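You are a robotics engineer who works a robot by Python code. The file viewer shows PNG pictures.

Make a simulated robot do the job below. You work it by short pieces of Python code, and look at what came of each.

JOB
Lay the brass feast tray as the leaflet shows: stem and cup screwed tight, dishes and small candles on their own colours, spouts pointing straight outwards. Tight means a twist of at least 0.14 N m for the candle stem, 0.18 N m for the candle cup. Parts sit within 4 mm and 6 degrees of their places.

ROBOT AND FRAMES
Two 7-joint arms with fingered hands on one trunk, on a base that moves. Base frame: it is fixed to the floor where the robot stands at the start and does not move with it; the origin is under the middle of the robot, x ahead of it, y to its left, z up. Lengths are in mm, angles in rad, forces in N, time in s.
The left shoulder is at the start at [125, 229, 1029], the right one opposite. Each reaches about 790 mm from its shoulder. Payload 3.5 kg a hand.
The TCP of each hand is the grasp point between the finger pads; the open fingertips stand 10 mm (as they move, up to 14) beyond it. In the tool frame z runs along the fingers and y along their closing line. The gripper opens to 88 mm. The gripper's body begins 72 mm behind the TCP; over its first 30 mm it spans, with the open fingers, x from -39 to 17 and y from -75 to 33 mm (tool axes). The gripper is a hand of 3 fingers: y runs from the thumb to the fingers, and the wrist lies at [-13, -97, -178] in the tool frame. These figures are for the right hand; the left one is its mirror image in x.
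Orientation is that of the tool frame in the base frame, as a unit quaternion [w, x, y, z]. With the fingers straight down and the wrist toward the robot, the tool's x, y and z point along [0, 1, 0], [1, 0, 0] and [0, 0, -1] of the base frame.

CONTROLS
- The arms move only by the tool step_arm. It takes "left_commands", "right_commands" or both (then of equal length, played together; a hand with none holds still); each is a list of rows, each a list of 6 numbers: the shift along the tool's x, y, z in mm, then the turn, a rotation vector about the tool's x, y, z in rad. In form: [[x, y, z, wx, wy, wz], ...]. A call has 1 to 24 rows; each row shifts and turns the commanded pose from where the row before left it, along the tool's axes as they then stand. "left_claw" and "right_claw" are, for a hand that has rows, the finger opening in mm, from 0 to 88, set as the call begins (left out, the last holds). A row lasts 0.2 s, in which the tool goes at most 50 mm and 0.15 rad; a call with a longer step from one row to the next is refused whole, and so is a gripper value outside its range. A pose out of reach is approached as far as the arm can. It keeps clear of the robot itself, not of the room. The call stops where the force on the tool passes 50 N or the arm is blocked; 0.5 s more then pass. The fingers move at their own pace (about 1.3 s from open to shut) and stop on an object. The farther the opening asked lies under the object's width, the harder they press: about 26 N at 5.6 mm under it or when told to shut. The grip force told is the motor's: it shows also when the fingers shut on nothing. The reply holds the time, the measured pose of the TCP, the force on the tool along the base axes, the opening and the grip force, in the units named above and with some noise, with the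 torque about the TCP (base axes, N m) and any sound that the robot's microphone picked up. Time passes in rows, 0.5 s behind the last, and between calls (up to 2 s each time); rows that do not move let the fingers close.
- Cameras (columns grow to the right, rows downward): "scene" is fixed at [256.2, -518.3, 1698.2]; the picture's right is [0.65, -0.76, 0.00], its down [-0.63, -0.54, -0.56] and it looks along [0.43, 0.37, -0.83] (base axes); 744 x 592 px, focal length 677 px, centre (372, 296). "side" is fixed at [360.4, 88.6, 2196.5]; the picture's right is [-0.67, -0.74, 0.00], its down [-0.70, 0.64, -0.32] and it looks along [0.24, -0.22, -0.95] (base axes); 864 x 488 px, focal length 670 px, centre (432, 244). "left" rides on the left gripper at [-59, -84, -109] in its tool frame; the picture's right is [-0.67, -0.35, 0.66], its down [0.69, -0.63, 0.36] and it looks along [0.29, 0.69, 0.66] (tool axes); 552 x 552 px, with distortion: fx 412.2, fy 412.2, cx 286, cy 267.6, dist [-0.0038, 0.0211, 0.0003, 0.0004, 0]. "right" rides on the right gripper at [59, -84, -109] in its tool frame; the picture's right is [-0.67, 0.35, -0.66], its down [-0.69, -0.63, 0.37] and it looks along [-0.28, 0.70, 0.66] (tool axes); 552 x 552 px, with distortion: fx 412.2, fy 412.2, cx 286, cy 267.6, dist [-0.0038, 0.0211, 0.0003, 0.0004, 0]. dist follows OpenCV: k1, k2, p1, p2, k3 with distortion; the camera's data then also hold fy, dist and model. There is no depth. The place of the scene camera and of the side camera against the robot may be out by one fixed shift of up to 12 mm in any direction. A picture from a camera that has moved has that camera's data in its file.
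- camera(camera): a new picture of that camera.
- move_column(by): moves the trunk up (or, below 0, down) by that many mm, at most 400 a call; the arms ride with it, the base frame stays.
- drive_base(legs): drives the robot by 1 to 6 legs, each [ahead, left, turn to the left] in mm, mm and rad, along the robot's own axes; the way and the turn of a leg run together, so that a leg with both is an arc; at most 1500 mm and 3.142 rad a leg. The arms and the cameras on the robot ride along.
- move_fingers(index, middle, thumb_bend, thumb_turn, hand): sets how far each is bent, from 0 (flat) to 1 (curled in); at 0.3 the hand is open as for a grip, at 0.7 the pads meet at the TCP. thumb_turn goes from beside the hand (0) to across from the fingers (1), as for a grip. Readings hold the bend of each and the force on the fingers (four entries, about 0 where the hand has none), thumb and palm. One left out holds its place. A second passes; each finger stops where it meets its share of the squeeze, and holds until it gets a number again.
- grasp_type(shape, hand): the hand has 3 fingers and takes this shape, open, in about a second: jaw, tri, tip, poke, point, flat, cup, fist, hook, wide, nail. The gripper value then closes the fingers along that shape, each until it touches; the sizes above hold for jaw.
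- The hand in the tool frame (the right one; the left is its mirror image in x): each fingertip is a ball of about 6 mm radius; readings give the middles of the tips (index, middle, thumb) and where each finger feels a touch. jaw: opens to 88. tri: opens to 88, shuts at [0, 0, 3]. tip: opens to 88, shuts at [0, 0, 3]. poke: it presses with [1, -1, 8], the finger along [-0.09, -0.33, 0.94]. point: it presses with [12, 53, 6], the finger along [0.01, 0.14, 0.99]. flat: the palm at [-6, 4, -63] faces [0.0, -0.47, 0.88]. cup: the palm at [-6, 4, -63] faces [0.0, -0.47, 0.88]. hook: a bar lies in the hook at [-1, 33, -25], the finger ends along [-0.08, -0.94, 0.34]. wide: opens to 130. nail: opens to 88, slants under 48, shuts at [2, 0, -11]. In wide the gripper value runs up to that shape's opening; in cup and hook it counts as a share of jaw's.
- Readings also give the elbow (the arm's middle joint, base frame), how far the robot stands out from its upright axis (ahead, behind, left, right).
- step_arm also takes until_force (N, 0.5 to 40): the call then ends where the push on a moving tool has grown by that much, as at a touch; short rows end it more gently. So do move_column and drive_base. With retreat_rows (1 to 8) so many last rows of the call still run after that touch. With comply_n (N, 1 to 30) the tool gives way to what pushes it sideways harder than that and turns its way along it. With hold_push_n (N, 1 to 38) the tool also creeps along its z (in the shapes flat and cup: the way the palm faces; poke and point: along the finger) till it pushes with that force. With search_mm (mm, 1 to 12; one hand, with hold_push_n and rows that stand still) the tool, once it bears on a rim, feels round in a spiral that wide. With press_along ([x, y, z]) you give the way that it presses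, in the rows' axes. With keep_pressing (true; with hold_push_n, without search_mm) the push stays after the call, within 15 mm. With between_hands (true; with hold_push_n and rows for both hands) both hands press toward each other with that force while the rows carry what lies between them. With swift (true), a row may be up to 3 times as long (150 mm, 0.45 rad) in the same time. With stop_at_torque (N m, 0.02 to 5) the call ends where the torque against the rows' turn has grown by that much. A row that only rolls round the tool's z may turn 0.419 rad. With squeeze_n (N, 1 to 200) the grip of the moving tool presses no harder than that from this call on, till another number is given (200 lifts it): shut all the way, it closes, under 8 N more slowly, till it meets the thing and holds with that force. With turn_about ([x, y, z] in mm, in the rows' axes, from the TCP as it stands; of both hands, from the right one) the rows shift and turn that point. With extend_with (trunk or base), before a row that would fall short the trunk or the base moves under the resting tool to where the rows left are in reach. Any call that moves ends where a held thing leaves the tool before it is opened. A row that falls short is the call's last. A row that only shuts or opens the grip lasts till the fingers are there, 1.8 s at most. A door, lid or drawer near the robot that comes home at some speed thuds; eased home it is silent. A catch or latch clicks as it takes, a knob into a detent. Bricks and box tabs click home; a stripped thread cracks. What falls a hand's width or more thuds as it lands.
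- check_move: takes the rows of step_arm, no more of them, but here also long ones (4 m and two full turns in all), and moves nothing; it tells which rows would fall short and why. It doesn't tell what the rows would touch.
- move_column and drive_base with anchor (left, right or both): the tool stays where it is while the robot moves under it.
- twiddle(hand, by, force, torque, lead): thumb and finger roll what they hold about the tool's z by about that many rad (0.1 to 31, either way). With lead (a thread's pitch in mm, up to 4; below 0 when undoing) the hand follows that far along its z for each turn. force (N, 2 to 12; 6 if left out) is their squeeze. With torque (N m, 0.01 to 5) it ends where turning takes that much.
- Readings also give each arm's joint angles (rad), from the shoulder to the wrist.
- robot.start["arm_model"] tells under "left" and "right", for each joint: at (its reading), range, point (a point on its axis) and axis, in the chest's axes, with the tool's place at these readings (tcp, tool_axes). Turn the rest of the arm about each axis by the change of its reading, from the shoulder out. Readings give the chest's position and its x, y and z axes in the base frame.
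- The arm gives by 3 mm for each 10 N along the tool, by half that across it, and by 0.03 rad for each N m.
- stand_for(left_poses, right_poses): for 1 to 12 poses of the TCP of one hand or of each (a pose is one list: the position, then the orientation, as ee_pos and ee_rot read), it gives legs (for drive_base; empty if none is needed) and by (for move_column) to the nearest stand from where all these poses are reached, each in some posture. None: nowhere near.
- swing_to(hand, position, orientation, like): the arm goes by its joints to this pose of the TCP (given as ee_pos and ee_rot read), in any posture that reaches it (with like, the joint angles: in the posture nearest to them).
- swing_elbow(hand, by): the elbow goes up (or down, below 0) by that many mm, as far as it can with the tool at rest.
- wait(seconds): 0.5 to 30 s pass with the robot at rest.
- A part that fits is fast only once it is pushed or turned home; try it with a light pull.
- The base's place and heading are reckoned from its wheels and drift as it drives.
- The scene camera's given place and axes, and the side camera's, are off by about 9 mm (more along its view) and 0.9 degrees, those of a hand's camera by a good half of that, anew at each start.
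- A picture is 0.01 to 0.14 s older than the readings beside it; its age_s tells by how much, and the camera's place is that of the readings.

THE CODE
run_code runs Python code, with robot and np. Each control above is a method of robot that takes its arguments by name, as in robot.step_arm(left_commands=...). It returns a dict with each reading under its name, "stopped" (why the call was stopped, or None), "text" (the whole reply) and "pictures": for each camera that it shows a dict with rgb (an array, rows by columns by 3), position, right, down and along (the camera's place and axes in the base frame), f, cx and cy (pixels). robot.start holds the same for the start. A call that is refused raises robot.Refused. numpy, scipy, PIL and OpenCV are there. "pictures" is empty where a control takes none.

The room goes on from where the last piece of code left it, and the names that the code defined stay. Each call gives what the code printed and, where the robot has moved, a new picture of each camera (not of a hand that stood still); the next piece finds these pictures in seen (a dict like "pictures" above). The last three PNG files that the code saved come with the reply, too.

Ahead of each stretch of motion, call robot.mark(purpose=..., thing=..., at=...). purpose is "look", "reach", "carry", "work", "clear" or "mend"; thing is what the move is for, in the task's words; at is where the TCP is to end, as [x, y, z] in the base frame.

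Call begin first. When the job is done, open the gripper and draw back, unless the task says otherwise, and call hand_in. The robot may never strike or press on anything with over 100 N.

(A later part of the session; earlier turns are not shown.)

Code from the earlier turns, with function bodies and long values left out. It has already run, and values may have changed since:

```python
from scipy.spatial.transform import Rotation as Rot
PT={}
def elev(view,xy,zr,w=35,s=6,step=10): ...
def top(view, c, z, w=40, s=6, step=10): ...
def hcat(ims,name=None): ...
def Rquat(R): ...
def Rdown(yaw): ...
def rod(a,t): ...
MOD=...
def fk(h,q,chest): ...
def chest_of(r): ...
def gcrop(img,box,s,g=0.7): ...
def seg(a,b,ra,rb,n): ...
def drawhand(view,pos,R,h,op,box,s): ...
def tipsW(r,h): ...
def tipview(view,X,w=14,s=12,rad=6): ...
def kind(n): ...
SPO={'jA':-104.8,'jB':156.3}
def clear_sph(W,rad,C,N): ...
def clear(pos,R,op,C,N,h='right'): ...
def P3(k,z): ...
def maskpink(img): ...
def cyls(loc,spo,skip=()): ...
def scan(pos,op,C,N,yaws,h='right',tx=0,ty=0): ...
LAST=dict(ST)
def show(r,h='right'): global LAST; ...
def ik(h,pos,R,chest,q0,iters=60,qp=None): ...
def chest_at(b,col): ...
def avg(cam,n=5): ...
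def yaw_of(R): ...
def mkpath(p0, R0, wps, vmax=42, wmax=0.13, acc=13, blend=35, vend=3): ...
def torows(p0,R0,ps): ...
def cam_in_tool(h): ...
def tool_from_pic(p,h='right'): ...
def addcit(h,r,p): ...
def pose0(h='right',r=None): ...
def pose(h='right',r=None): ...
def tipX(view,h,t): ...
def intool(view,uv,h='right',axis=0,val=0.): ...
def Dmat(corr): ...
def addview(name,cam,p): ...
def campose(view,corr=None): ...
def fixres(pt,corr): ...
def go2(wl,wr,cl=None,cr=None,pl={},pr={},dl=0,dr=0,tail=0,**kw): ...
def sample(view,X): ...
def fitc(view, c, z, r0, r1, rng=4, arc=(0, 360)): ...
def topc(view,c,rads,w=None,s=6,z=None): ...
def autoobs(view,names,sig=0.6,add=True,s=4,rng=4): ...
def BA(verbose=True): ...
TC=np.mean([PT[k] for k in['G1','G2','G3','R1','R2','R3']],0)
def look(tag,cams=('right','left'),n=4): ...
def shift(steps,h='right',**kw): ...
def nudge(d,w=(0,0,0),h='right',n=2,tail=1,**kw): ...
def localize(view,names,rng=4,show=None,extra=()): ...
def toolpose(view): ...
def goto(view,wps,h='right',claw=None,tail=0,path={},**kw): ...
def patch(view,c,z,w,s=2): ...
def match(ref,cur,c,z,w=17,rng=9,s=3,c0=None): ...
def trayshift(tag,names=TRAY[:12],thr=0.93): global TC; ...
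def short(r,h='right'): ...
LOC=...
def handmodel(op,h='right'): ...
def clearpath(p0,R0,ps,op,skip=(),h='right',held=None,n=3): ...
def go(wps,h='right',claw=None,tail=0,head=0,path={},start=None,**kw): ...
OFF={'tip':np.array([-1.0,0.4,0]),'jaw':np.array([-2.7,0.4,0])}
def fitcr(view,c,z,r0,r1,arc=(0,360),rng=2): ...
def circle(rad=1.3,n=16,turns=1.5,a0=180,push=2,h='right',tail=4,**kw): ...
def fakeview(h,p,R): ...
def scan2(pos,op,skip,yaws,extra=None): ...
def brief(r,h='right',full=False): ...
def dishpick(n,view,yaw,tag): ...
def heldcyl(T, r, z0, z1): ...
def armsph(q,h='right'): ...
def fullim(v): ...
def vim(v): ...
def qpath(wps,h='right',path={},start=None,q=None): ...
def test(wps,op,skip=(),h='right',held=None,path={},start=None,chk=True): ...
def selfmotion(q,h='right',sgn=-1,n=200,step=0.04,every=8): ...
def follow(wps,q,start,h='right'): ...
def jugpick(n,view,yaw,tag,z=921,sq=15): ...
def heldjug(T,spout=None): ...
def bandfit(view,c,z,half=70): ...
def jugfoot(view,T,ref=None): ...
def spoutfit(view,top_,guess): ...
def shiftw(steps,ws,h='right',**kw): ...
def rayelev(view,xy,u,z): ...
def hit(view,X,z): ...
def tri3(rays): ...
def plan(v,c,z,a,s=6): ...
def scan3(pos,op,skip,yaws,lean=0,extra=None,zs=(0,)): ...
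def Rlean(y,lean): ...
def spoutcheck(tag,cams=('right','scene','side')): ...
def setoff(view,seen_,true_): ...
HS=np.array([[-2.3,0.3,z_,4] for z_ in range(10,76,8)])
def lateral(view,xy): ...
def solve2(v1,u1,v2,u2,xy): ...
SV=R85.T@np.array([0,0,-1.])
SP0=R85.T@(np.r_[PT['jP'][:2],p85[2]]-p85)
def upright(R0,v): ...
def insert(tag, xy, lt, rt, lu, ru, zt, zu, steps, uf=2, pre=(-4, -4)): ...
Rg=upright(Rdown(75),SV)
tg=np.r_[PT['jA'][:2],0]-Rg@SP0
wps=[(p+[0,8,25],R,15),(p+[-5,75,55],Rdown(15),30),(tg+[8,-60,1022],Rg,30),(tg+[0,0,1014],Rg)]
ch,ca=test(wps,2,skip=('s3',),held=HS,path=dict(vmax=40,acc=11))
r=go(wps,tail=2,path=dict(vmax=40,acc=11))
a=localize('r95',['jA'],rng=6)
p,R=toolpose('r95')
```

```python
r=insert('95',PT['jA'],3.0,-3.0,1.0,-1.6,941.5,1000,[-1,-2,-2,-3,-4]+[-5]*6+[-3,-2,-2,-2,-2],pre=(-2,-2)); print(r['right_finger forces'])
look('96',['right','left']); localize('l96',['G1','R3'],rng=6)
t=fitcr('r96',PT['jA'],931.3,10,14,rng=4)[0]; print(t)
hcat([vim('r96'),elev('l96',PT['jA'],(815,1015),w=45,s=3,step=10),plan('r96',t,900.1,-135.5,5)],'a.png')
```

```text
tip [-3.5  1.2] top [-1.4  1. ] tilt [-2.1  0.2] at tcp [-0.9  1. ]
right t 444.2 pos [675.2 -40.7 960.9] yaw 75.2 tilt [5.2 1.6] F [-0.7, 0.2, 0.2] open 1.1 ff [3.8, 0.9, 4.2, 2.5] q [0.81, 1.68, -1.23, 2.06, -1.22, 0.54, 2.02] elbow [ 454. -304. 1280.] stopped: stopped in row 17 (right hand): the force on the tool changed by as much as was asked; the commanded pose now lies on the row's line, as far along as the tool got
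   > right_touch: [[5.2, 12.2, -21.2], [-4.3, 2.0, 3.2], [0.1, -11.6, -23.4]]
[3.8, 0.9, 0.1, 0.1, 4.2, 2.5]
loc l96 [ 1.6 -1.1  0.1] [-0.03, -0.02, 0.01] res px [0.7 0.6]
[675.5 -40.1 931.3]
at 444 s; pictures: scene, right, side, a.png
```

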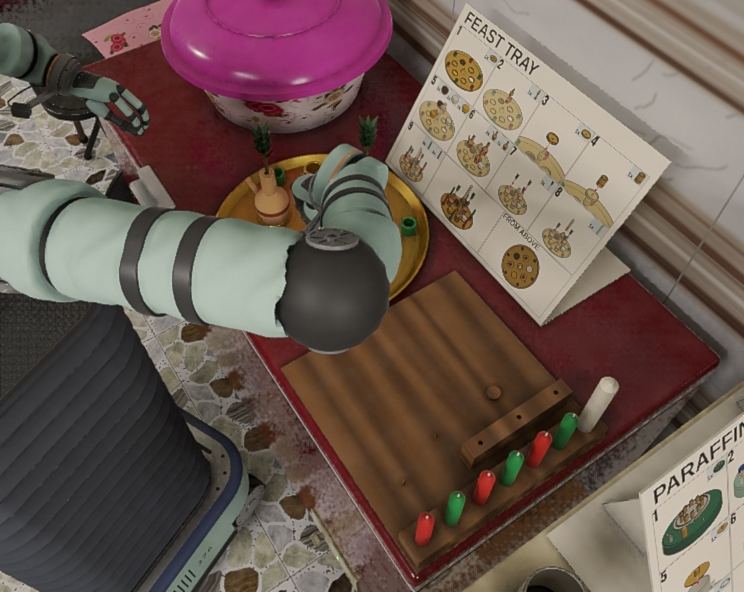

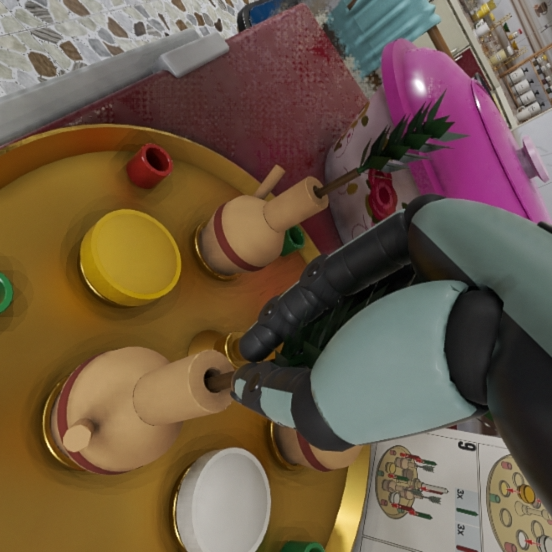

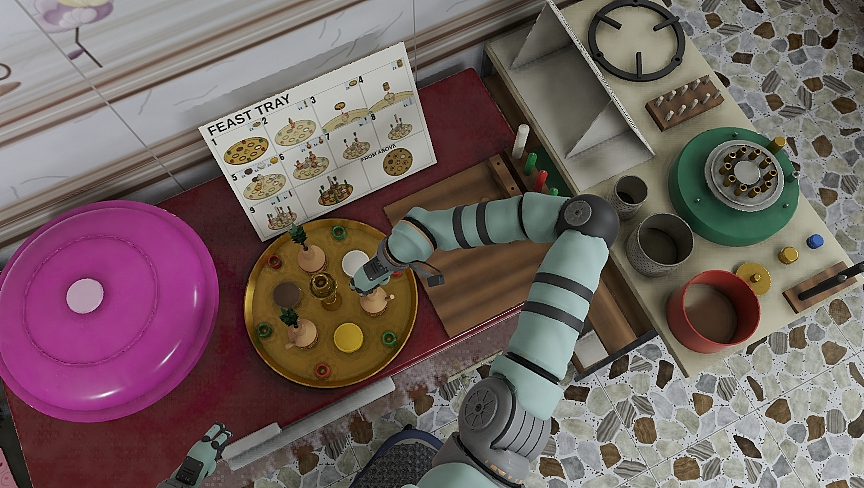

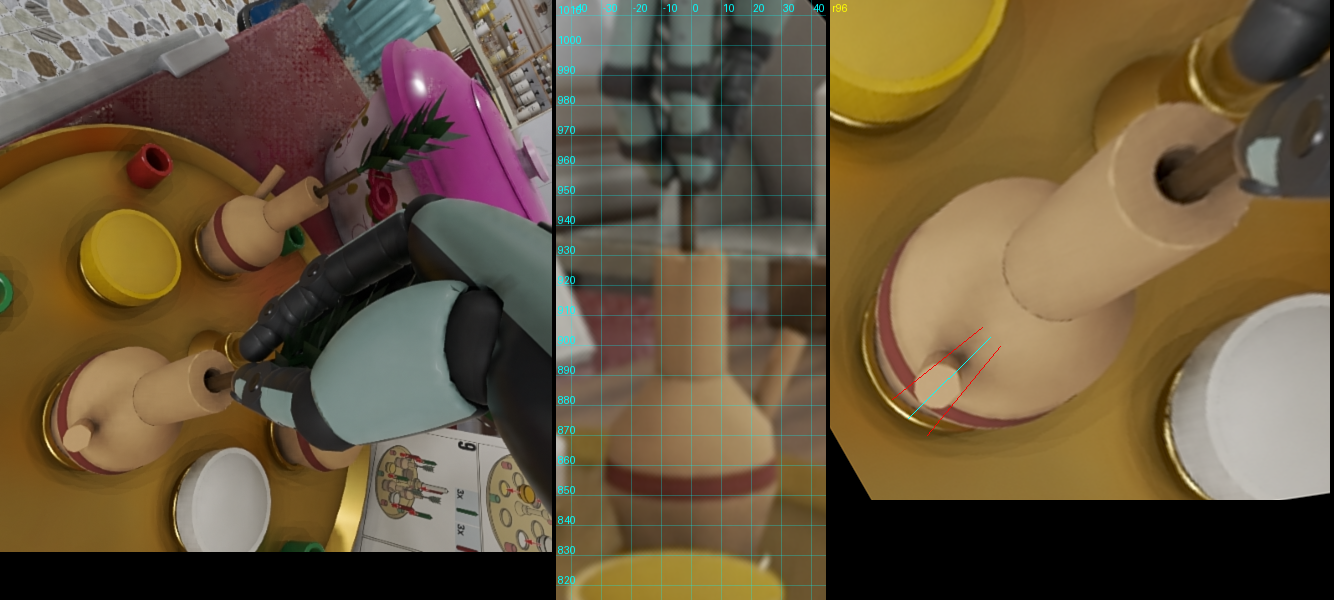

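```python
LOC['s3']=P3('jA',889)
scan3(P3('big',940),40,('big',),range(-15,125,10),zs=(0,20,40))
scan3(np.r_[TC[:2],1067],40,('big','cup'),range(-15,125,10))
p,R=pose(); Rg=Rdown(65); tg=np.r_[PT['big'][:2],0]-Rg@OFF['jaw']
wps=[(p+[0,0,100],Rdown(75),16),(np.r_[p[:2]+[6,-60],1058],Rdown(73),25),(np.r_[tg[:2]+[-5,55],1012],Rg,35),(tg+[0,0,1004],Rg)]
test(wps,54,skip=('s3',),path=dict(acc=10))
t2=np.r_[TC[:2],0]-Rg@OFF['jaw']
qpath(wps+[(tg+[0,0,940],Rg,1),(tg+[0,0,1000],Rg,15),(t2+[0,-130,1150],Rg,40),(t2+[0,0,1150],Rg,20),(t2+[0,0,1067],Rg)],path=dict(vmax=50,acc=30))
hcat([elev(v,PT['big'],(820,995),w=25,s=4) for v in('r94','r89','sc92','r70')],'a.png')
```

```text
-15:4(c6,30) -5:4(c6,30) 5:6(c6,30) 15:9(c6,30) 25:14(c6,30) 35:18(c6,30) 45:23(c6,30) 55:28(c6,31) 65:32(c6,31) 75:32(c6,10) 85:27(c6,10) 95:23(c6,10) 105:18(c6,10) 115:13(c6,9)
-15:55(s1,21) -5:54(s1,21) 5:54(s1,21) 15:55(s1,21) 25:57(s1,21) 35:56(s3,31) 45:56(s3,31) 55:56(s3,31) 65:56(s2,10) 75:54(s2,10) 85:54(s2,10) 95:54(s2,10) 105:54(s2,21) 115:54(s2,21)
18 rows; hand 22.9 ('big', 'sph31', 'row', 15) | arm (159.9, 'big', 12) False q [0.84, 1.38, -0.75, 0.13, -1.7, 2.09, 0.41] elbow [ 511. -269. 1231.]
right hand would fall short: row 14, 15, 16, 17 (row 14: the arm is stretched; short by 26.0 mm and 0.0 rad; no clear posture reaches the last pose from here; it does with the base 0.0 mm ahead and -200.0 to the left; with extend_with the robot looks for a place from which the rows are in reach)
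0 [675. -41. 979.] 75 [0.84, 1.69, -1.22, 2.07, -1.21, 0.6, 2.03] True [ 451. -301. 1287.]
1 [ 675.  -41. 1026.] 75 [0.93, 1.75, -1.17, 2.08, -1.2, 0.77, 2.05] True [ 443. -301. 1307.]
2 [ 677.  -61. 1060.] 74 [0.97, 1.82, -1.13, 2.05, -1.13, 0.91, 1.97] True [ 430. -302. 1323.]
3 [ 682. -110. 1057.] 73 [0.92, 1.88, -1.15, 1.94, -1.0, 0.96, 1.75] True [ 414. -304. 1332.]
4 [ 687. -158. 1050.] 72 [0.87, 1.91, -1.19, 1.82, -0.9, 1.03, 1.54] True [ 406. -305. 1335.]
5 [ 691. -207. 1043.] 70 [0.84, 1.91, -1.22, 1.66, -0.84, 1.12, 1.35] True [ 406. -306. 1333.]
6 [ 696. -255. 1037.] 69 [0.81, 1.88, -1.25, 1.48, -0.81, 1.24, 1.18] True [ 411. -307. 1325.]
7 [ 700. -304. 1030.] 68 [0.79, 1.82, -1.28, 1.26, -0.81, 1.38, 1.02] True [ 423. -307. 1310.]
8 [ 704. -352. 1023.] 67 [0.79, 1.71, -1.3, 0.97, -0.86, 1.58, 0.85] True [ 443. -304. 1286.]
9 [ 709. -401. 1017.] 66 [0.86, 1.48, -1.36, 0.41, -1.03, 1.95, 0.55] True [ 491. -283. 1238.]
10 [ 713. -449. 1010.] 65 [0.7, 1.48, -0.87, 0.41, -1.36, 1.93, 0.61] False [ 480. -289. 1235.]
11 [ 717. -487.  985.] 65 [0.61, 1.46, -0.67, 0.41, -1.48, 1.9, 0.62] False [ 474. -291. 1226.]
12 [ 717. -489.  945.] 65 [0.56, 1.41, -0.65, 0.41, -1.43, 1.81, 0.62] False [ 473. -290. 1207.]
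13 [ 717. -487.  994.] 65 [0.62, 1.47, -0.63, 0.41, -1.53, 1.93, 0.61] False [ 474. -292. 1229.]
14 [ 719. -445. 1017.] 65 [0.67, 1.46, -0.65, 0.41, -1.58, 1.99, 0.62] False [ 481. -288. 1232.]
15 [ 722. -399. 1035.] 65 [0.88, 1.36, -0.82, 0.19, -1.7, 2.17, 0.47] False [ 518. -264. 1230.]
16 [ 725. -354. 1053.] 65 [0.46, 1.57, -0.5, 0.85, -1.41, 1.82, 0.98] True [ 446. -306. 1247.]
17 [ 727. -308. 1071.] 65 [0.31, 1.66, -0.38, 1.12, -1.28, 1.64, 1.21] True [ 425. -313. 1267.]
18 [ 730. -262. 1088.] 65 [0.25, 1.72, -0.31, 1.32, -1.22, 1.52, 1.4] True [ 417. -313. 1284.]
19 [ 733. -217. 1106.] 65 [0.27, 1.74, -0.28, 1.47, -1.22, 1.43, 1.58] True [ 416. -312. 1294.]
20 [ 735. -171. 1124.] 65 [0.37, 1.73, -0.29, 1.59, -1.28, 1.4, 1.77] True [ 422. -310. 1294.]
21 [ 738. -125. 1141.] 65 [0.51, 1.68, -0.33, 1.69, -1.39, 1.41, 1.96] True [ 437. -306. 1286.]
22 [ 739.  -76. 1150.] 65 [0.66, 1.6, -0.38, 1.78, -1.51, 1.42, 2.14] True [ 458. -299. 1274.]
23 [ 739.  -27. 1150.] 65 [0.79, 1.5, -0.45, 1.86, -1.64, 1.43, 2.32] True [ 485. -286. 1260.]
24 [ 739.   20. 1145.] 65 [0.9, 1.39, -0.53, 1.91, -1.76, 1.43, 2.48] True [ 513. -268. 1247.]
25 [ 739.   25. 1097.] 65 [0.8, 1.35, -0.56, 1.94, -1.81, 1.32, 2.5] True [ 510. -269. 1225.]
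26 [ 739.   25. 1070.] 65 [0.75, 1.33, -0.57, 1.94, -1.84, 1.27, 2.51] True [ 508. -269. 1213.]
27 [ 739.   25. 1067.] 65 [0.74, 1.33, -0.57, 1.94, -1.84, 1.26, 2.51] True [ 507. -269. 1211.]
at 444 s; pictures: scene, side, a.png
```

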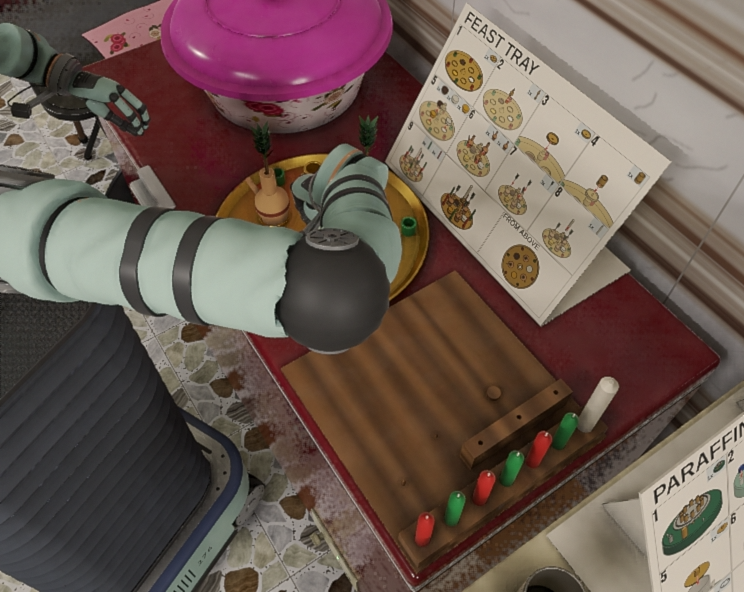

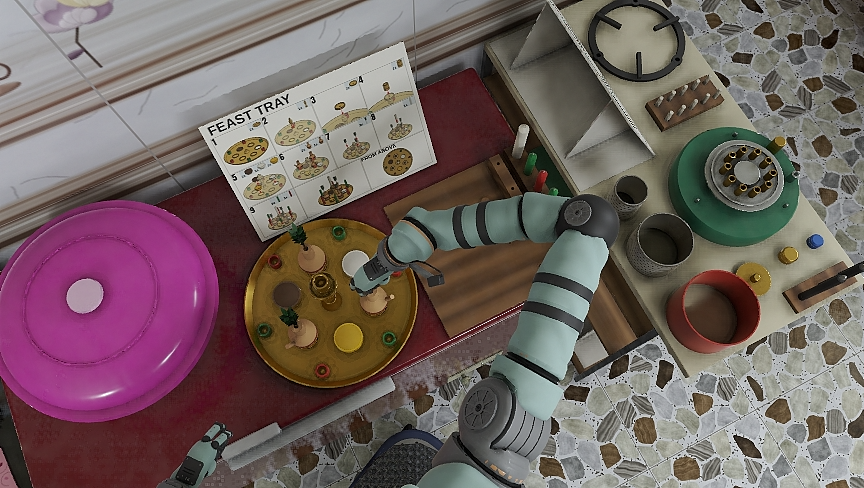

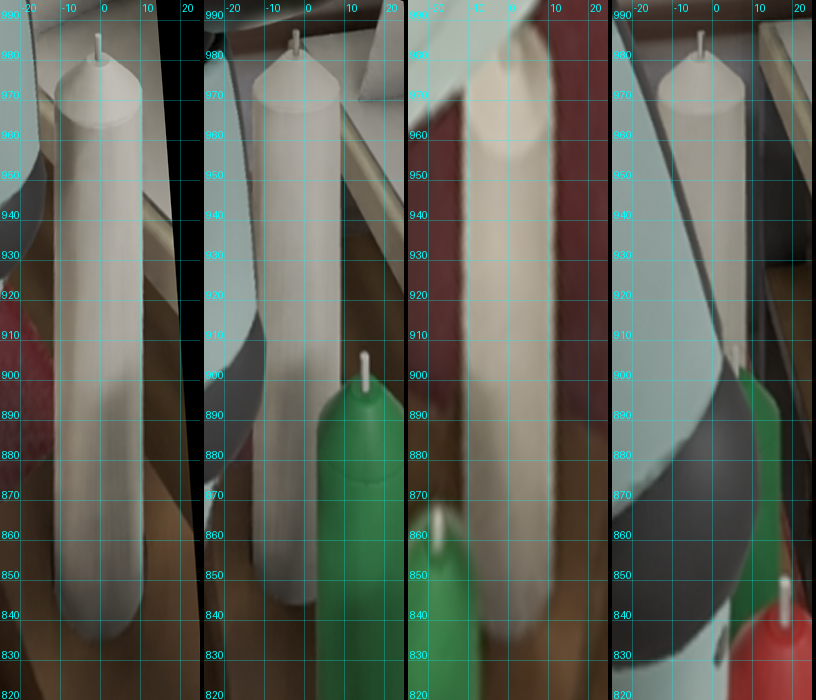

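```python
ch_=chest_of(LAST); lo,hi=MOD['right']['rng'].T
def iks(pos,Rg,n=60,seed=0,h='right'):
    rs=np.random.RandomState(seed); o=[]
    for i in range(n):
        q,ok=ik(h,np.asarray(pos,float),Rg,ch_,lo+(hi-lo)*(.1+.8*rs.rand(7)),iters=120)
        if ok: o.append(q)
    return o
def jpath(qa,qb,op=50,skip=(),n=16,show=True):
    C,N=cyls(LOC,SPO,skip); w=1e9
    for t in np.linspace(0,1,n+1):
        q=qa+(qb-qa)*t; p_,R_,pts,_=fk('right',q,ch_); S=armsph(q,'right'); c1=clear_sph(S[:,:3],S[:,3],C,N); c2=clear(p_,R_,op,C,N); w=min(w,c1[0],c2[0])
        if show: print('%.2f'%t,p_.round(),'z',R_[:,2].round(2).tolist(),'elbow',pts[3].round(),round(c1[0]),c1[1],round(c2[0]),c2[1])
    return w
scan3(P3('big',940),40,('big',),range(-135,-35,10),zs=(0,20,40))
p,R=pose(); qa,ok=follow([(p+[0,0,100],Rdown(75),16),(np.r_[p[:2]+[6,-60],1075],Rdown(70))],np.array(LAST['right_joint angles']),(p,R)); print(qa.round(2).tolist())
Rb=Rdown(-75); S_=[q for q in iks(P3('big',1060),Rb,80) if q[5]<0 and q[1]<1.87]
S_.sort(key=lambda q:fk('right',q,ch_)[2][3][2])
for q in S_[::2]: print(q.round(2).tolist(),fk('right',q,ch_)[2][3].round(),round(jpath(qa,q,show=False)))
```

```text
-135:19(c6,20) -125:24(c6,21) -115:28(c6,21) -105:33(c6,21) -95:36(c6,31) -85:32(c6,31) -75:27(c6,30) -65:23(c6,30) -55:18(c6,30) -45:13(c6,30)
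[0.96, 1.91, -1.14, 1.99, -1.03, 0.95, 1.87]
[0.6, 0.8, 0.96, 1.23, 0.31, -1.95, 1.01] [ 514. -214. 1096.] 42
[0.64, 0.78, 1.01, 1.23, 0.24, -1.93, 0.96] [ 522. -207. 1097.] 42
[0.66, 0.76, 1.04, 1.23, 0.19, -1.91, 0.92] [ 528. -201. 1098.] 42
[0.47, 0.9, 0.8, 1.22, 0.57, -2.0, 1.2] [ 484. -242. 1100.] 42
[0.84, 0.68, 1.24, 1.24, -0.12, -1.77, 0.69] [ 561. -170. 1113.] 42
[0.88, 0.67, 1.28, 1.24, -0.19, -1.73, 0.64] [ 568. -164. 1118.] 42
[0.9, 0.66, 1.3, 1.24, -0.23, -1.71, 0.61] [ 572. -161. 1121.] 42
[0.91, 0.66, 1.32, 1.24, -0.25, -1.7, 0.59] [ 574. -158. 1123.] 42
[1.01, 0.64, 1.43, 1.24, -0.42, -1.59, 0.48] [ 589. -145. 1141.] 42
[1.03, 0.64, 1.46, 1.24, -0.46, -1.57, 0.45] [ 593. -142. 1145.] 42
[0.18, 1.24, 0.39, 1.21, 1.1, -1.87, 1.55] [ 423. -301. 1159.] 42
[1.26, 0.64, 1.71, 1.24, -0.81, -1.31, 0.23] [ 616. -123. 1194.] 42
[1.26, 0.64, 1.71, 1.24, -0.82, -1.3, 0.22] [ 616. -122. 1197.] 42
[1.39, 0.67, 1.86, 1.24, -1.03, -1.14, 0.12] [ 623. -118. 1229.] 42
[0.08, 1.65, -0.17, 1.2, 1.5, -1.45, 1.68] [ 407. -318. 1262.] 42
[1.56, 0.74, 2.05, 1.24, -1.33, -0.91, 0.03] [ 623. -120. 1277.] 42
[0.46, 1.8, -0.79, 1.22, 1.63, -1.25, 1.69] [ 417. -310. 1304.] 42
[1.36, 1.84, -1.82, 1.24, 1.67, -1.12, 1.68] [ 427. -301. 1329.] 42
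at 444 s; pictures: none, as the robot has not moved
```

```python
qb,ok=ik('right',P3('big',1060),Rb,ch_,[0.46,1.8,-0.79,1.22,1.63,-1.25,1.69]); jpath(qa,qb,n=12); print()
qb2,ok=ik('right',P3('big',1060),Rb,ch_,[0.18,1.24,0.39,1.21,1.1,-1.87,1.55]); jpath(qa,qb2,n=12)
tg=np.r_[PT['big'][:2],0]-Rb@OFF['jaw']
for mid in ((np.r_[640,-150,1075],20),(np.r_[620,-200,1075],10),(np.r_[660,-150,1075],0)):
    wps=[(p+[0,0,100],Rdown(75),16),(mid[0],Rdown(mid[1]),40),(np.r_[tg[:2]+[-15,70],1025],Rdown(-65),35),(tg+[0,0,1004],Rb)]
    test(wps,54,skip=('s3',),path=dict(acc=10))
```

```text
0.00 [ 681. -101. 1075.] z [0.0, -0.0, -1.0] elbow [ 408. -304. 1339.] 203 s3 42 s3
0.08 [ 721.  -97. 1092.] z [0.11, 0.13, -0.99] elbow [ 410. -304. 1337.] 213 s3 76 s3
0.17 [ 763. -107. 1112.] z [0.23, 0.22, -0.95] elbow [ 411. -304. 1334.] 223 s3 116 s1
0.25 [ 803. -132. 1131.] z [0.36, 0.25, -0.9] elbow [ 413. -305. 1332.] 234 s3 143 s1
0.33 [ 838. -171. 1146.] z [0.47, 0.23, -0.85] elbow [ 414. -305. 1329.] 242 s3 175 leaflet
0.42 [ 862. -220. 1156.] z [0.55, 0.16, -0.82] elbow [ 415. -305. 1326.] 250 s3 147 leaflet
0.50 [ 875. -276. 1158.] z [0.58, 0.06, -0.81] elbow [ 416. -306. 1323.] 261 s3 128 leaflet
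0.58 [ 873. -334. 1152.] z [0.57, -0.04, -0.82] elbow [ 417. -307. 1320.] 252 big 115 leaflet
0.67 [ 859. -387. 1140.] z [0.51, -0.12, -0.85] elbow [ 417. -307. 1317.] 245 big 110 leaflet
0.75 [ 833. -432. 1122.] z [0.4, -0.17, -0.9] elbow [ 417. -308. 1314.] 238 big 136 leaflet
0.83 [ 798. -464. 1100.] z [0.27, -0.16, -0.95] elbow [ 417. -309. 1311.] 232 big 126 big
0.92 [ 759. -483. 1079.] z [0.13, -0.11, -0.99] elbow [ 417. -309. 1307.] 223 big 94 big
1.00 [ 719. -489. 1060.] z [-0.0, -0.0, -1.0] elbow [ 417. -310. 1304.] 214 big 76 big

0.00 [ 681. -101. 1075.] z [0.0, -0.0, -1.0] elbow [ 408. -304. 1339.] 203 s3 42 s3
0.08 [ 744.  -77. 1110.] z [0.23, 0.14, -0.96] elbow [ 421. -303. 1329.] 214 s3 96 s3
0.17 [ 802.  -67. 1154.] z [0.44, 0.23, -0.87] elbow [ 431. -302. 1318.] 225 s3 134 s1
0.25 [ 852.  -77. 1202.] z [0.62, 0.25, -0.74] elbow [ 440. -302. 1305.] 230 s3 170 s1
0.33 [ 892. -107. 1247.] z [0.77, 0.21, -0.61] elbow [ 448. -302. 1291.] 238 s3 198 s3
0.42 [ 920. -157. 1280.] z [0.86, 0.09, -0.51] elbow [ 452. -301. 1276.] 247 s3 203 leaflet
0.50 [ 933. -221. 1295.] z [0.88, -0.06, -0.47] elbow [ 455. -301. 1260.] 258 s3 200 leaflet
0.58 [ 931. -291. 1289.] z [0.84, -0.21, -0.5] elbow [ 456. -301. 1243.] 259 c1 190 leaflet
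0.67 [ 912. -359. 1263.] z [0.73, -0.32, -0.6] elbow [ 454. -302. 1226.] 244 c1 169 leaflet
0.75 [ 879. -417. 1219.] z [0.58, -0.36, -0.73] elbow [ 450. -302. 1209.] 228 c1 152 leaflet
0.83 [ 833. -458. 1166.] z [0.39, -0.31, -0.87] elbow [ 443. -302. 1192.] 213 c1 167 leaflet
0.92 [ 779. -482. 1111.] z [0.19, -0.19, -0.96] elbow [ 435. -302. 1175.] 198 c1 128 big
1.00 [ 719. -489. 1060.] z [0.0, -0.0, -1.0] elbow [ 423. -301. 1159.] 185 c1 76 big
28 rows; hand 23.1 ('big', 'sph21', 'row', 25) | arm (168.5, 'jA', 0) False q [-1.12, 2.54, -0.38, 1.34, 0.69, 0.05, 2.97] elbow [ 513. -212. 1368.]
right hand would fall short: row 14, 15 (row 14: joint 1 at its end (1 is at the shoulder); short by 14.0 mm and 0.035 rad; another posture of the arm reaches the last pose; with extend_with the robot looks for a place from which the rows are in reach)
28 rows; hand 23.1 ('big', 'sph21', 'row', 25) | arm (168.5, 'jA', 0) False q [-1.12, 2.54, -0.38, 1.34, 0.69, 0.05, 2.97] elbow [ 513. -212. 1368.]
right hand would fall short: row 14, 15 (row 14: joint 1 at its end (1 is at the shoulder); short by 14.0 mm and 0.035 rad; another posture of the arm reaches the last pose; with extend_with the robot looks for a place from which the rows are in reach)
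28 rows; hand 23.1 ('big', 'sph21', 'row', 25) | arm (168.5, 'jA', 0) False q [-1.12, 2.43, -0.13, 1.14, 2.16, -0.46, 1.59] elbow [ 497. -232. 1362.]
right hand would fall short: row 14, 15 (row 14: joint 1 at its end (1 is at the shoulder); short by 14.0 mm and 0.035 rad; another posture of the arm reaches the last pose; with extend_with the robot looks for a place from which the rows are in reach)
at 444 s; pictures: scene, side
```

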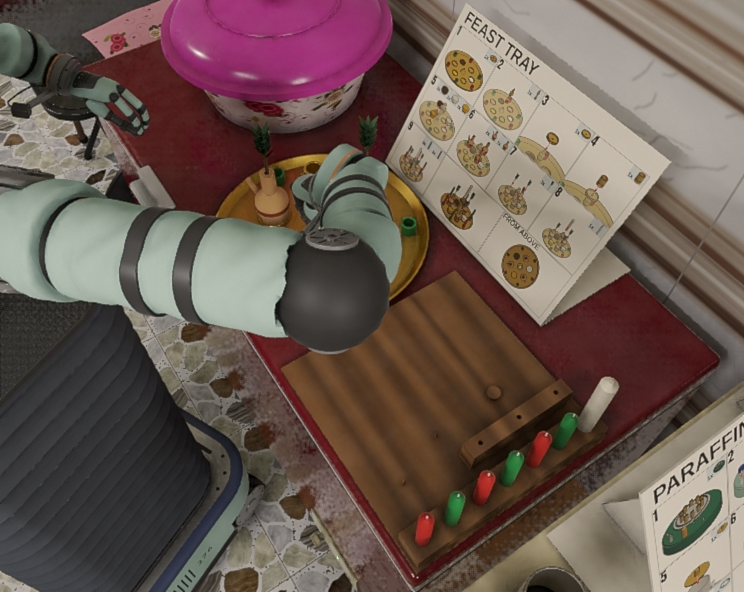

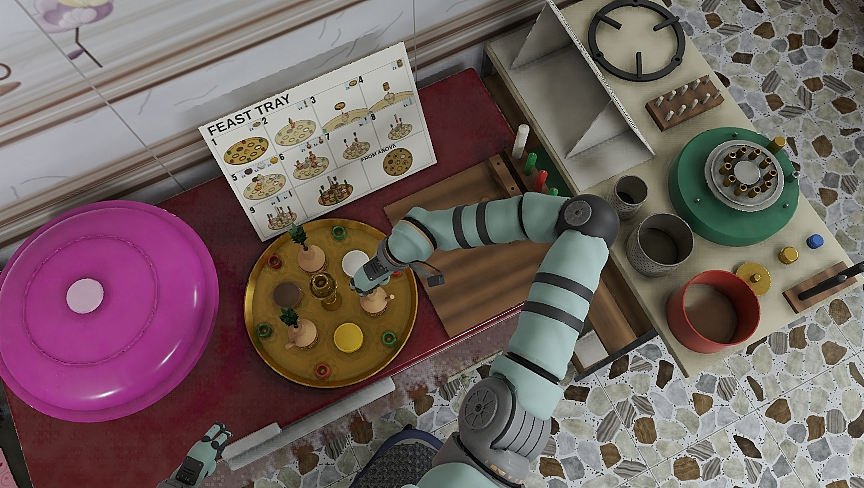

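```python
def bulge(qa,qb):
    P_=np.array([fk('right',qa+(qb-qa)*t,ch_)[0] for t in np.linspace(0,1,25)]); d=(P_[-1]-P_[0])/np.linalg.norm(P_[-1]-P_[0]); e=P_-P_[0]; return np.linalg.norm(e-np.outer(e@d,d),axis=1).max()
for q0_ in([1.36,1.84,-1.82,1.24,1.67,-1.12,1.68],[0.8,1.83,-1.2,1.22,1.65,-1.2,1.69],[0.46,1.8,-0.79,1.22,1.63,-1.25,1.69],[0.08,1.65,-0.17,1.2,1.5,-1.45,1.68]):
    q_,ok=ik('right',P3('big',1060),Rb,ch_,q0_); print(q_.round(2).tolist(),round(bulge(qa,q_)))
for y in(-40,0):
    Rc=Rdown(y); t2=np.r_[TC[:2],0]-Rc@OFF['jaw']
    qpath([(tg+[0,0,940],Rb,1),(tg+[0,0,1000],Rb,15),(t2+[20,-130,1130],Rdown(y-10),40),(t2+[0,0,1130],Rc,20),(t2+[0,0,1067],Rc)],path=dict(vmax=60,acc=40),start=(P3('big',1060),Rb),q=qb); print()
```

```text
[1.36, 1.84, -1.82, 1.24, 1.67, -1.12, 1.68] 180
[0.8, 1.83, -1.2, 1.24, 1.66, -1.19, 1.68] 188
[0.46, 1.8, -0.79, 1.22, 1.63, -1.25, 1.69] 197
[0.09, 1.65, -0.17, 1.2, 1.5, -1.45, 1.68] 233
0 [ 720. -489. 1036.] -75 [0.44, 1.77, -0.81, 1.22, 1.59, -1.21, 1.71] True [ 420. -311. 1293.]
1 [ 721. -489.  977.] -75 [0.41, 1.66, -0.84, 1.16, 1.48, -1.12, 1.74] True [ 430. -311. 1259.]
2 [ 721. -488.  963.] -75 [0.41, 1.62, -0.85, 1.14, 1.45, -1.11, 1.75] True [ 433. -311. 1250.]
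3 [ 724. -465. 1008.] -73 [0.42, 1.74, -0.82, 1.3, 1.51, -1.19, 1.8] True [ 422. -312. 1285.]
4 [ 730. -409. 1027.] -70 [0.45, 1.81, -0.8, 1.52, 1.51, -1.28, 1.94] True [ 415. -310. 1305.]
5 [ 736. -353. 1046.] -66 [0.5, 1.83, -0.77, 1.69, 1.52, -1.42, 2.06] True [ 415. -308. 1314.]
6 [ 742. -298. 1064.] -63 [0.57, 1.81, -0.72, 1.83, 1.56, -1.59, 2.16] True [ 422. -307. 1311.]
7 [ 748. -242. 1083.] -59 [0.67, 1.73, -0.69, 1.93, 1.63, -1.8, 2.28] True [ 438. -304. 1299.]
8 [ 754. -186. 1102.] -55 [0.8, 1.62, -0.69, 1.99, 1.73, -2.04, 2.41] True [ 465. -295. 1282.]
9 [ 759. -131. 1121.] -52 [0.96, 1.5, -0.74, 2.02, 1.86, -2.27, 2.57] True [ 500. -277. 1271.]
10 [ 757.  -73. 1130.] -48 [1.12, 1.38, -0.83, 2.06, 1.99, -2.43, 2.74] True [ 533. -252. 1270.]
11 [ 749.  -14. 1130.] -43 [1.25, 1.26, -0.95, 2.1, 2.08, -2.52, 2.89] True [ 563. -222. 1273.]
12 [ 742.   26. 1104.] -40 [1.27, 1.15, -1.02, 2.11, 2.04, -2.53, 2.97] True [ 584. -197. 1259.]
13 [ 742.   26. 1070.] -40 [1.16, 1.11, -1.01, 2.11, 1.92, -2.51, 2.95] True [ 582. -197. 1231.]
14 [ 742.   26. 1067.] -40 [1.16, 1.11, -1.0, 2.11, 1.91, -2.5, 2.95] True [ 582. -197. 1228.]

0 [ 720. -489. 1037.] -75 [0.44, 1.77, -0.81, 1.22, 1.59, -1.21, 1.7] True [ 420. -311. 1293.]
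1 [ 721. -489.  978.] -75 [0.41, 1.66, -0.84, 1.16, 1.48, -1.13, 1.74] True [ 430. -312. 1260.]
2 [ 721. -488.  961.] -75 [0.41, 1.62, -0.85, 1.14, 1.44, -1.1, 1.75] True [ 433. -311. 1249.]
3 [ 723. -470. 1006.] -72 [0.41, 1.74, -0.82, 1.28, 1.51, -1.15, 1.75] True [ 421. -312. 1284.]
4 [ 728. -427. 1021.] -65 [0.39, 1.83, -0.81, 1.47, 1.49, -1.12, 1.78] True [ 411. -311. 1308.]
5 [ 732. -384. 1035.] -57 [0.4, 1.89, -0.79, 1.63, 1.47, -1.11, 1.78] True [ 405. -308. 1325.]
6 [ 736. -341. 1050.] -50 [0.42, 1.93, -0.76, 1.76, 1.46, -1.12, 1.77] True [ 401. -306. 1337.]
7 [ 741. -298. 1064.] -43 [0.45, 1.94, -0.72, 1.86, 1.47, -1.14, 1.74] True [ 399. -304. 1343.]
8 [ 745. -255. 1079.] -36 [0.49, 1.93, -0.68, 1.95, 1.48, -1.19, 1.7] True [ 402. -304. 1342.]
9 [ 750. -212. 1093.] -28 [0.54, 1.89, -0.62, 2.01, 1.52, -1.26, 1.66] True [ 409. -305. 1334.]
10 [ 754. -169. 1108.] -21 [0.61, 1.81, -0.58, 2.06, 1.56, -1.37, 1.62] True [ 422. -305. 1319.]
11 [ 758. -126. 1122.] -14 [0.7, 1.71, -0.55, 2.08, 1.61, -1.49, 1.58] True [ 443. -302. 1299.]
12 [ 756.  -71. 1130.] -7 [0.82, 1.57, -0.57, 2.13, 1.64, -1.65, 1.64] True [ 476. -290. 1275.]
13 [ 747.  -13. 1130.] -3 [0.95, 1.42, -0.64, 2.19, 1.66, -1.81, 1.76] True [ 513. -268. 1257.]
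14 [ 741.   27. 1104.] 0 [0.97, 1.29, -0.71, 2.22, 1.59, -1.86, 1.84] True [ 537. -248. 1234.]
15 [ 741.   27. 1070.] 0 [0.89, 1.26, -0.73, 2.22, 1.46, -1.81, 1.82] True [ 533. -249. 1213.]
16 [ 741.   27. 1067.] 0 [0.88, 1.26, -0.73, 2.22, 1.45, -1.8, 1.82] True [ 533. -249. 1211.]
at 444 s; pictures: none, as the robot has not moved
```

```python
p,R=pose(); wps=[(p+[0,0,100],Rdown(75),16),(np.r_[p[:2]+[6,-60],1075],Rdown(70))]
ch,ca=test(wps,54,skip=('s3',),path=dict(acc=10,vend=10)); assert ch>15
robot.mark(purpose='clear',thing='third sprig',at=[float(wps[1][0][0]),float(wps[1][0][1]),1075.])
r=robot.step_arm(right_commands=[[0]*6],right_claw=54); brief(r)
r=go(wps,path=dict(acc=10,vend=10))
qa=np.array(r['right_joint angles']); ch_=chest_of(LAST); tgt=tg+[0,0,1055]
qb,ok=ik('right',tgt,Rb,ch_,[0.8,1.83,-1.2,1.24,1.66,-1.19,1.68]); w=jpath(qa,qb,show=False); print(qb.round(2).tolist(),w,bulge(qa,qb)); assert ok and w>30
robot.mark(purpose='reach',thing='big candle',at=[float(tg[0]),float(tg[1]),940.])
qq=Rot.from_matrix(Rb).as_quat()
try:
    r=robot.swing_to(hand='right',position=[float(x) for x in tgt],orientation=[float(qq[3]),float(qq[0]),float(qq[1]),float(qq[2])],like=[float(x) for x in qb]); brief(r)
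except robot.Refused as e: print('refused',e)
look('97',['right','left','scene','side']); localize('l97',['G1','R3'],rng=6)
hcat([vim('r97'),elev('l97',PT['jA'],(880,1040),w=30,s=4),elev('sc97',PT['jA'],(880,1040),w=30,s=4)],'a.png')
```

```text
8 rows; hand 27.5 ('pan', 'sph21', 'row', 0) | arm (168.2, 'jA', 0) True q [0.96, 1.91, -1.14, 1.99, -1.03, 0.95, 1.87] elbow [ 408. -304. 1339.]
every row is in reach
right t 446.0 pos [676.5 -40.9 962.5] yaw 75.2 tilt [5.3 1.6] F [-0.24, 0.18, 1.3] open 53.2 ff [0.1, 0.1, 0.0, 1.7] q [0.81, 1.67, -1.23, 2.06, -1.22, 0.54, 2.02] elbow [ 454. -301. 1280.] stopped: None
right t 448.0 pos [ 680.2 -101.6 1075.3] yaw 69.9 tilt [-0.2  0.2] F [-0.1, -1.5, 0.0] open 53.2 ff [0.1, 0.1, 0.1, 0.0] q [0.93, 1.92, -1.11, 2.0, -1.02, 0.95, 1.86] elbow [ 405. -304. 1341.] stopped: None
[0.8, 1.82, -1.2, 1.23, 1.65, -1.19, 1.69] 43.81623444205909 188.3623893458618
right t 450.9 pos [ 721.4 -488.9 1055. ] yaw -75.1 tilt [-0.1 -0. ] F [-0.5, -0.3, 0.2] open 53.3 ff [0.1, 0.0, 0.1, 0.0] q [0.88, 1.83, -1.3, 1.24, 1.65, -1.18, 1.69] elbow [ 423. -310. 1319.] stopped: None
loc l97 [ 1.5 -1.   0.2] [-0.04, -0.03, 0.01] res px [0.6 0.6]
at 451 s; pictures: scene, right, side, a.png
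```

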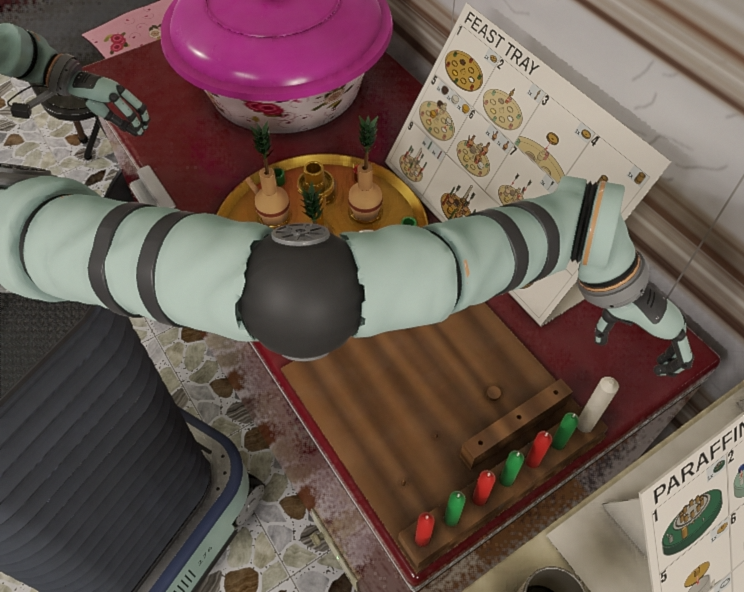

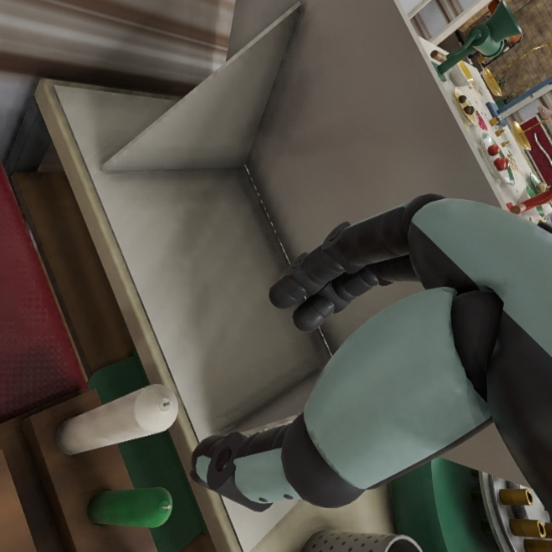

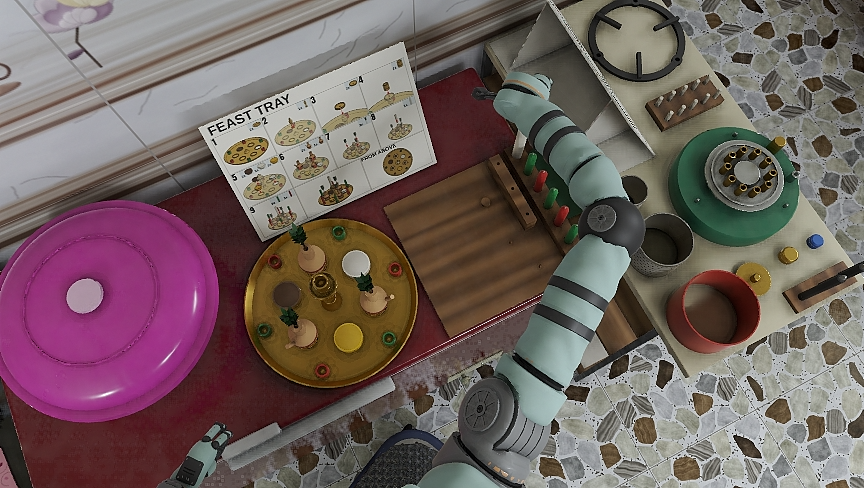

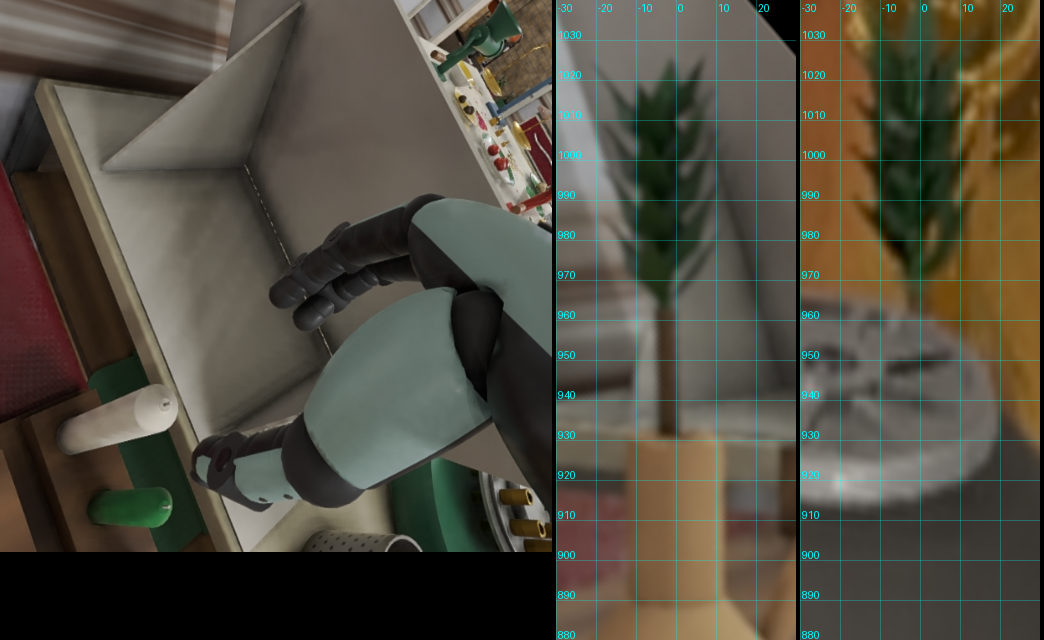

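```python
hcat([top('r97',PT['big'],980,16,14,5),top('r97',PT['big'],971,16,14,5),elev('r97',PT['big'],(820,995),w=25,s=4),elev('sc97',PT['big'],(820,995),w=25,s=4)],'a.png')
print(fitcr('r97',PT['big'],971,9,13,rng=4),fitcr('r94',PT['big'],971,9,13,rng=4))
```

```text
(array([ 719.5, -488.5,  971. ]), np.float64(9.749999999999998), np.float64(11.149999999999993)) (array([ 718.5, -489.9,  971. ]), np.float64(12.349999999999989), np.float64(10.749999999999995))
at 451 s; pictures: a.png
```

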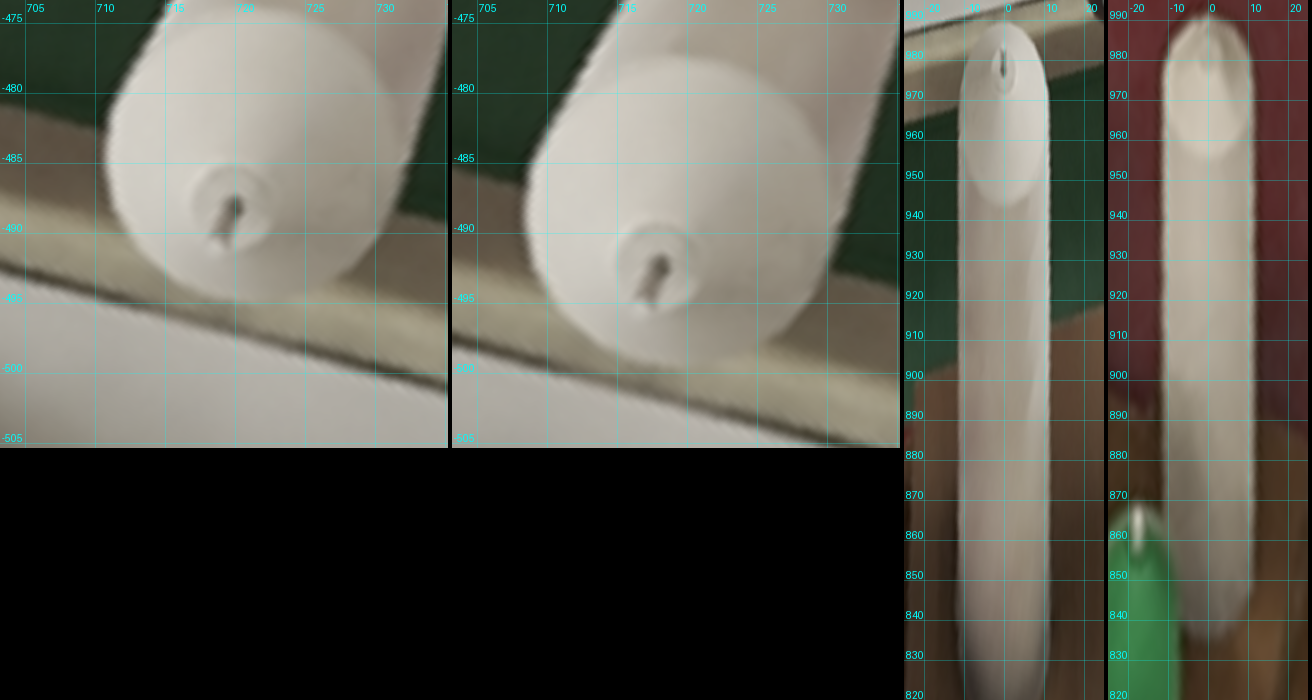

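```python
setoff('r97',[719.7,-488.4],PT['big']); p,R=toolpose('r97'); print(p)
wps=[(tg+[0,0,1000],Rb,10),(tg+[0,0,945],None)]
ch,ca=test(wps,42,skip=('big',),start=(p,R),path=dict(vmax=20,acc=8,vend=2)); assert ch>7
r=go(wps,start=(p,R),claw=42,path=dict(vmax=20,acc=8,vend=2))
look('98',['right','scene']); p,R=toolpose('r98')
hcat([vim('r98'),elev('r98',PT['big'],(820,995),w=25,s=4),elev('sc98',PT['big'],(820,995),w=45,s=4)],'a.png')
```

```text
[ 720.8 -489.8 1055. ]
9 rows; hand 28.3 ('c6', 'sph31', 'row', 8) | arm (132.6, 'c6', 8) True q [0.75, 1.63, -1.38, 1.12, 1.5, -0.95, 1.78] elbow [ 452. -303. 1263.]
every row is in reach
right t 453.7 pos [ 721.9 -487.5  946.7] yaw -74.9 tilt [-0.1 -0.1] F [-0.1, 0.2, 0.4] open 42.2 ff [0.0, 0.0, 0.0, 0.1] q [0.74, 1.66, -1.35, 1.15, 1.5, -0.96, 1.79] elbow [ 448. -306. 1267.] stopped: None
at 454 s; pictures: scene, right, side, a.png
```

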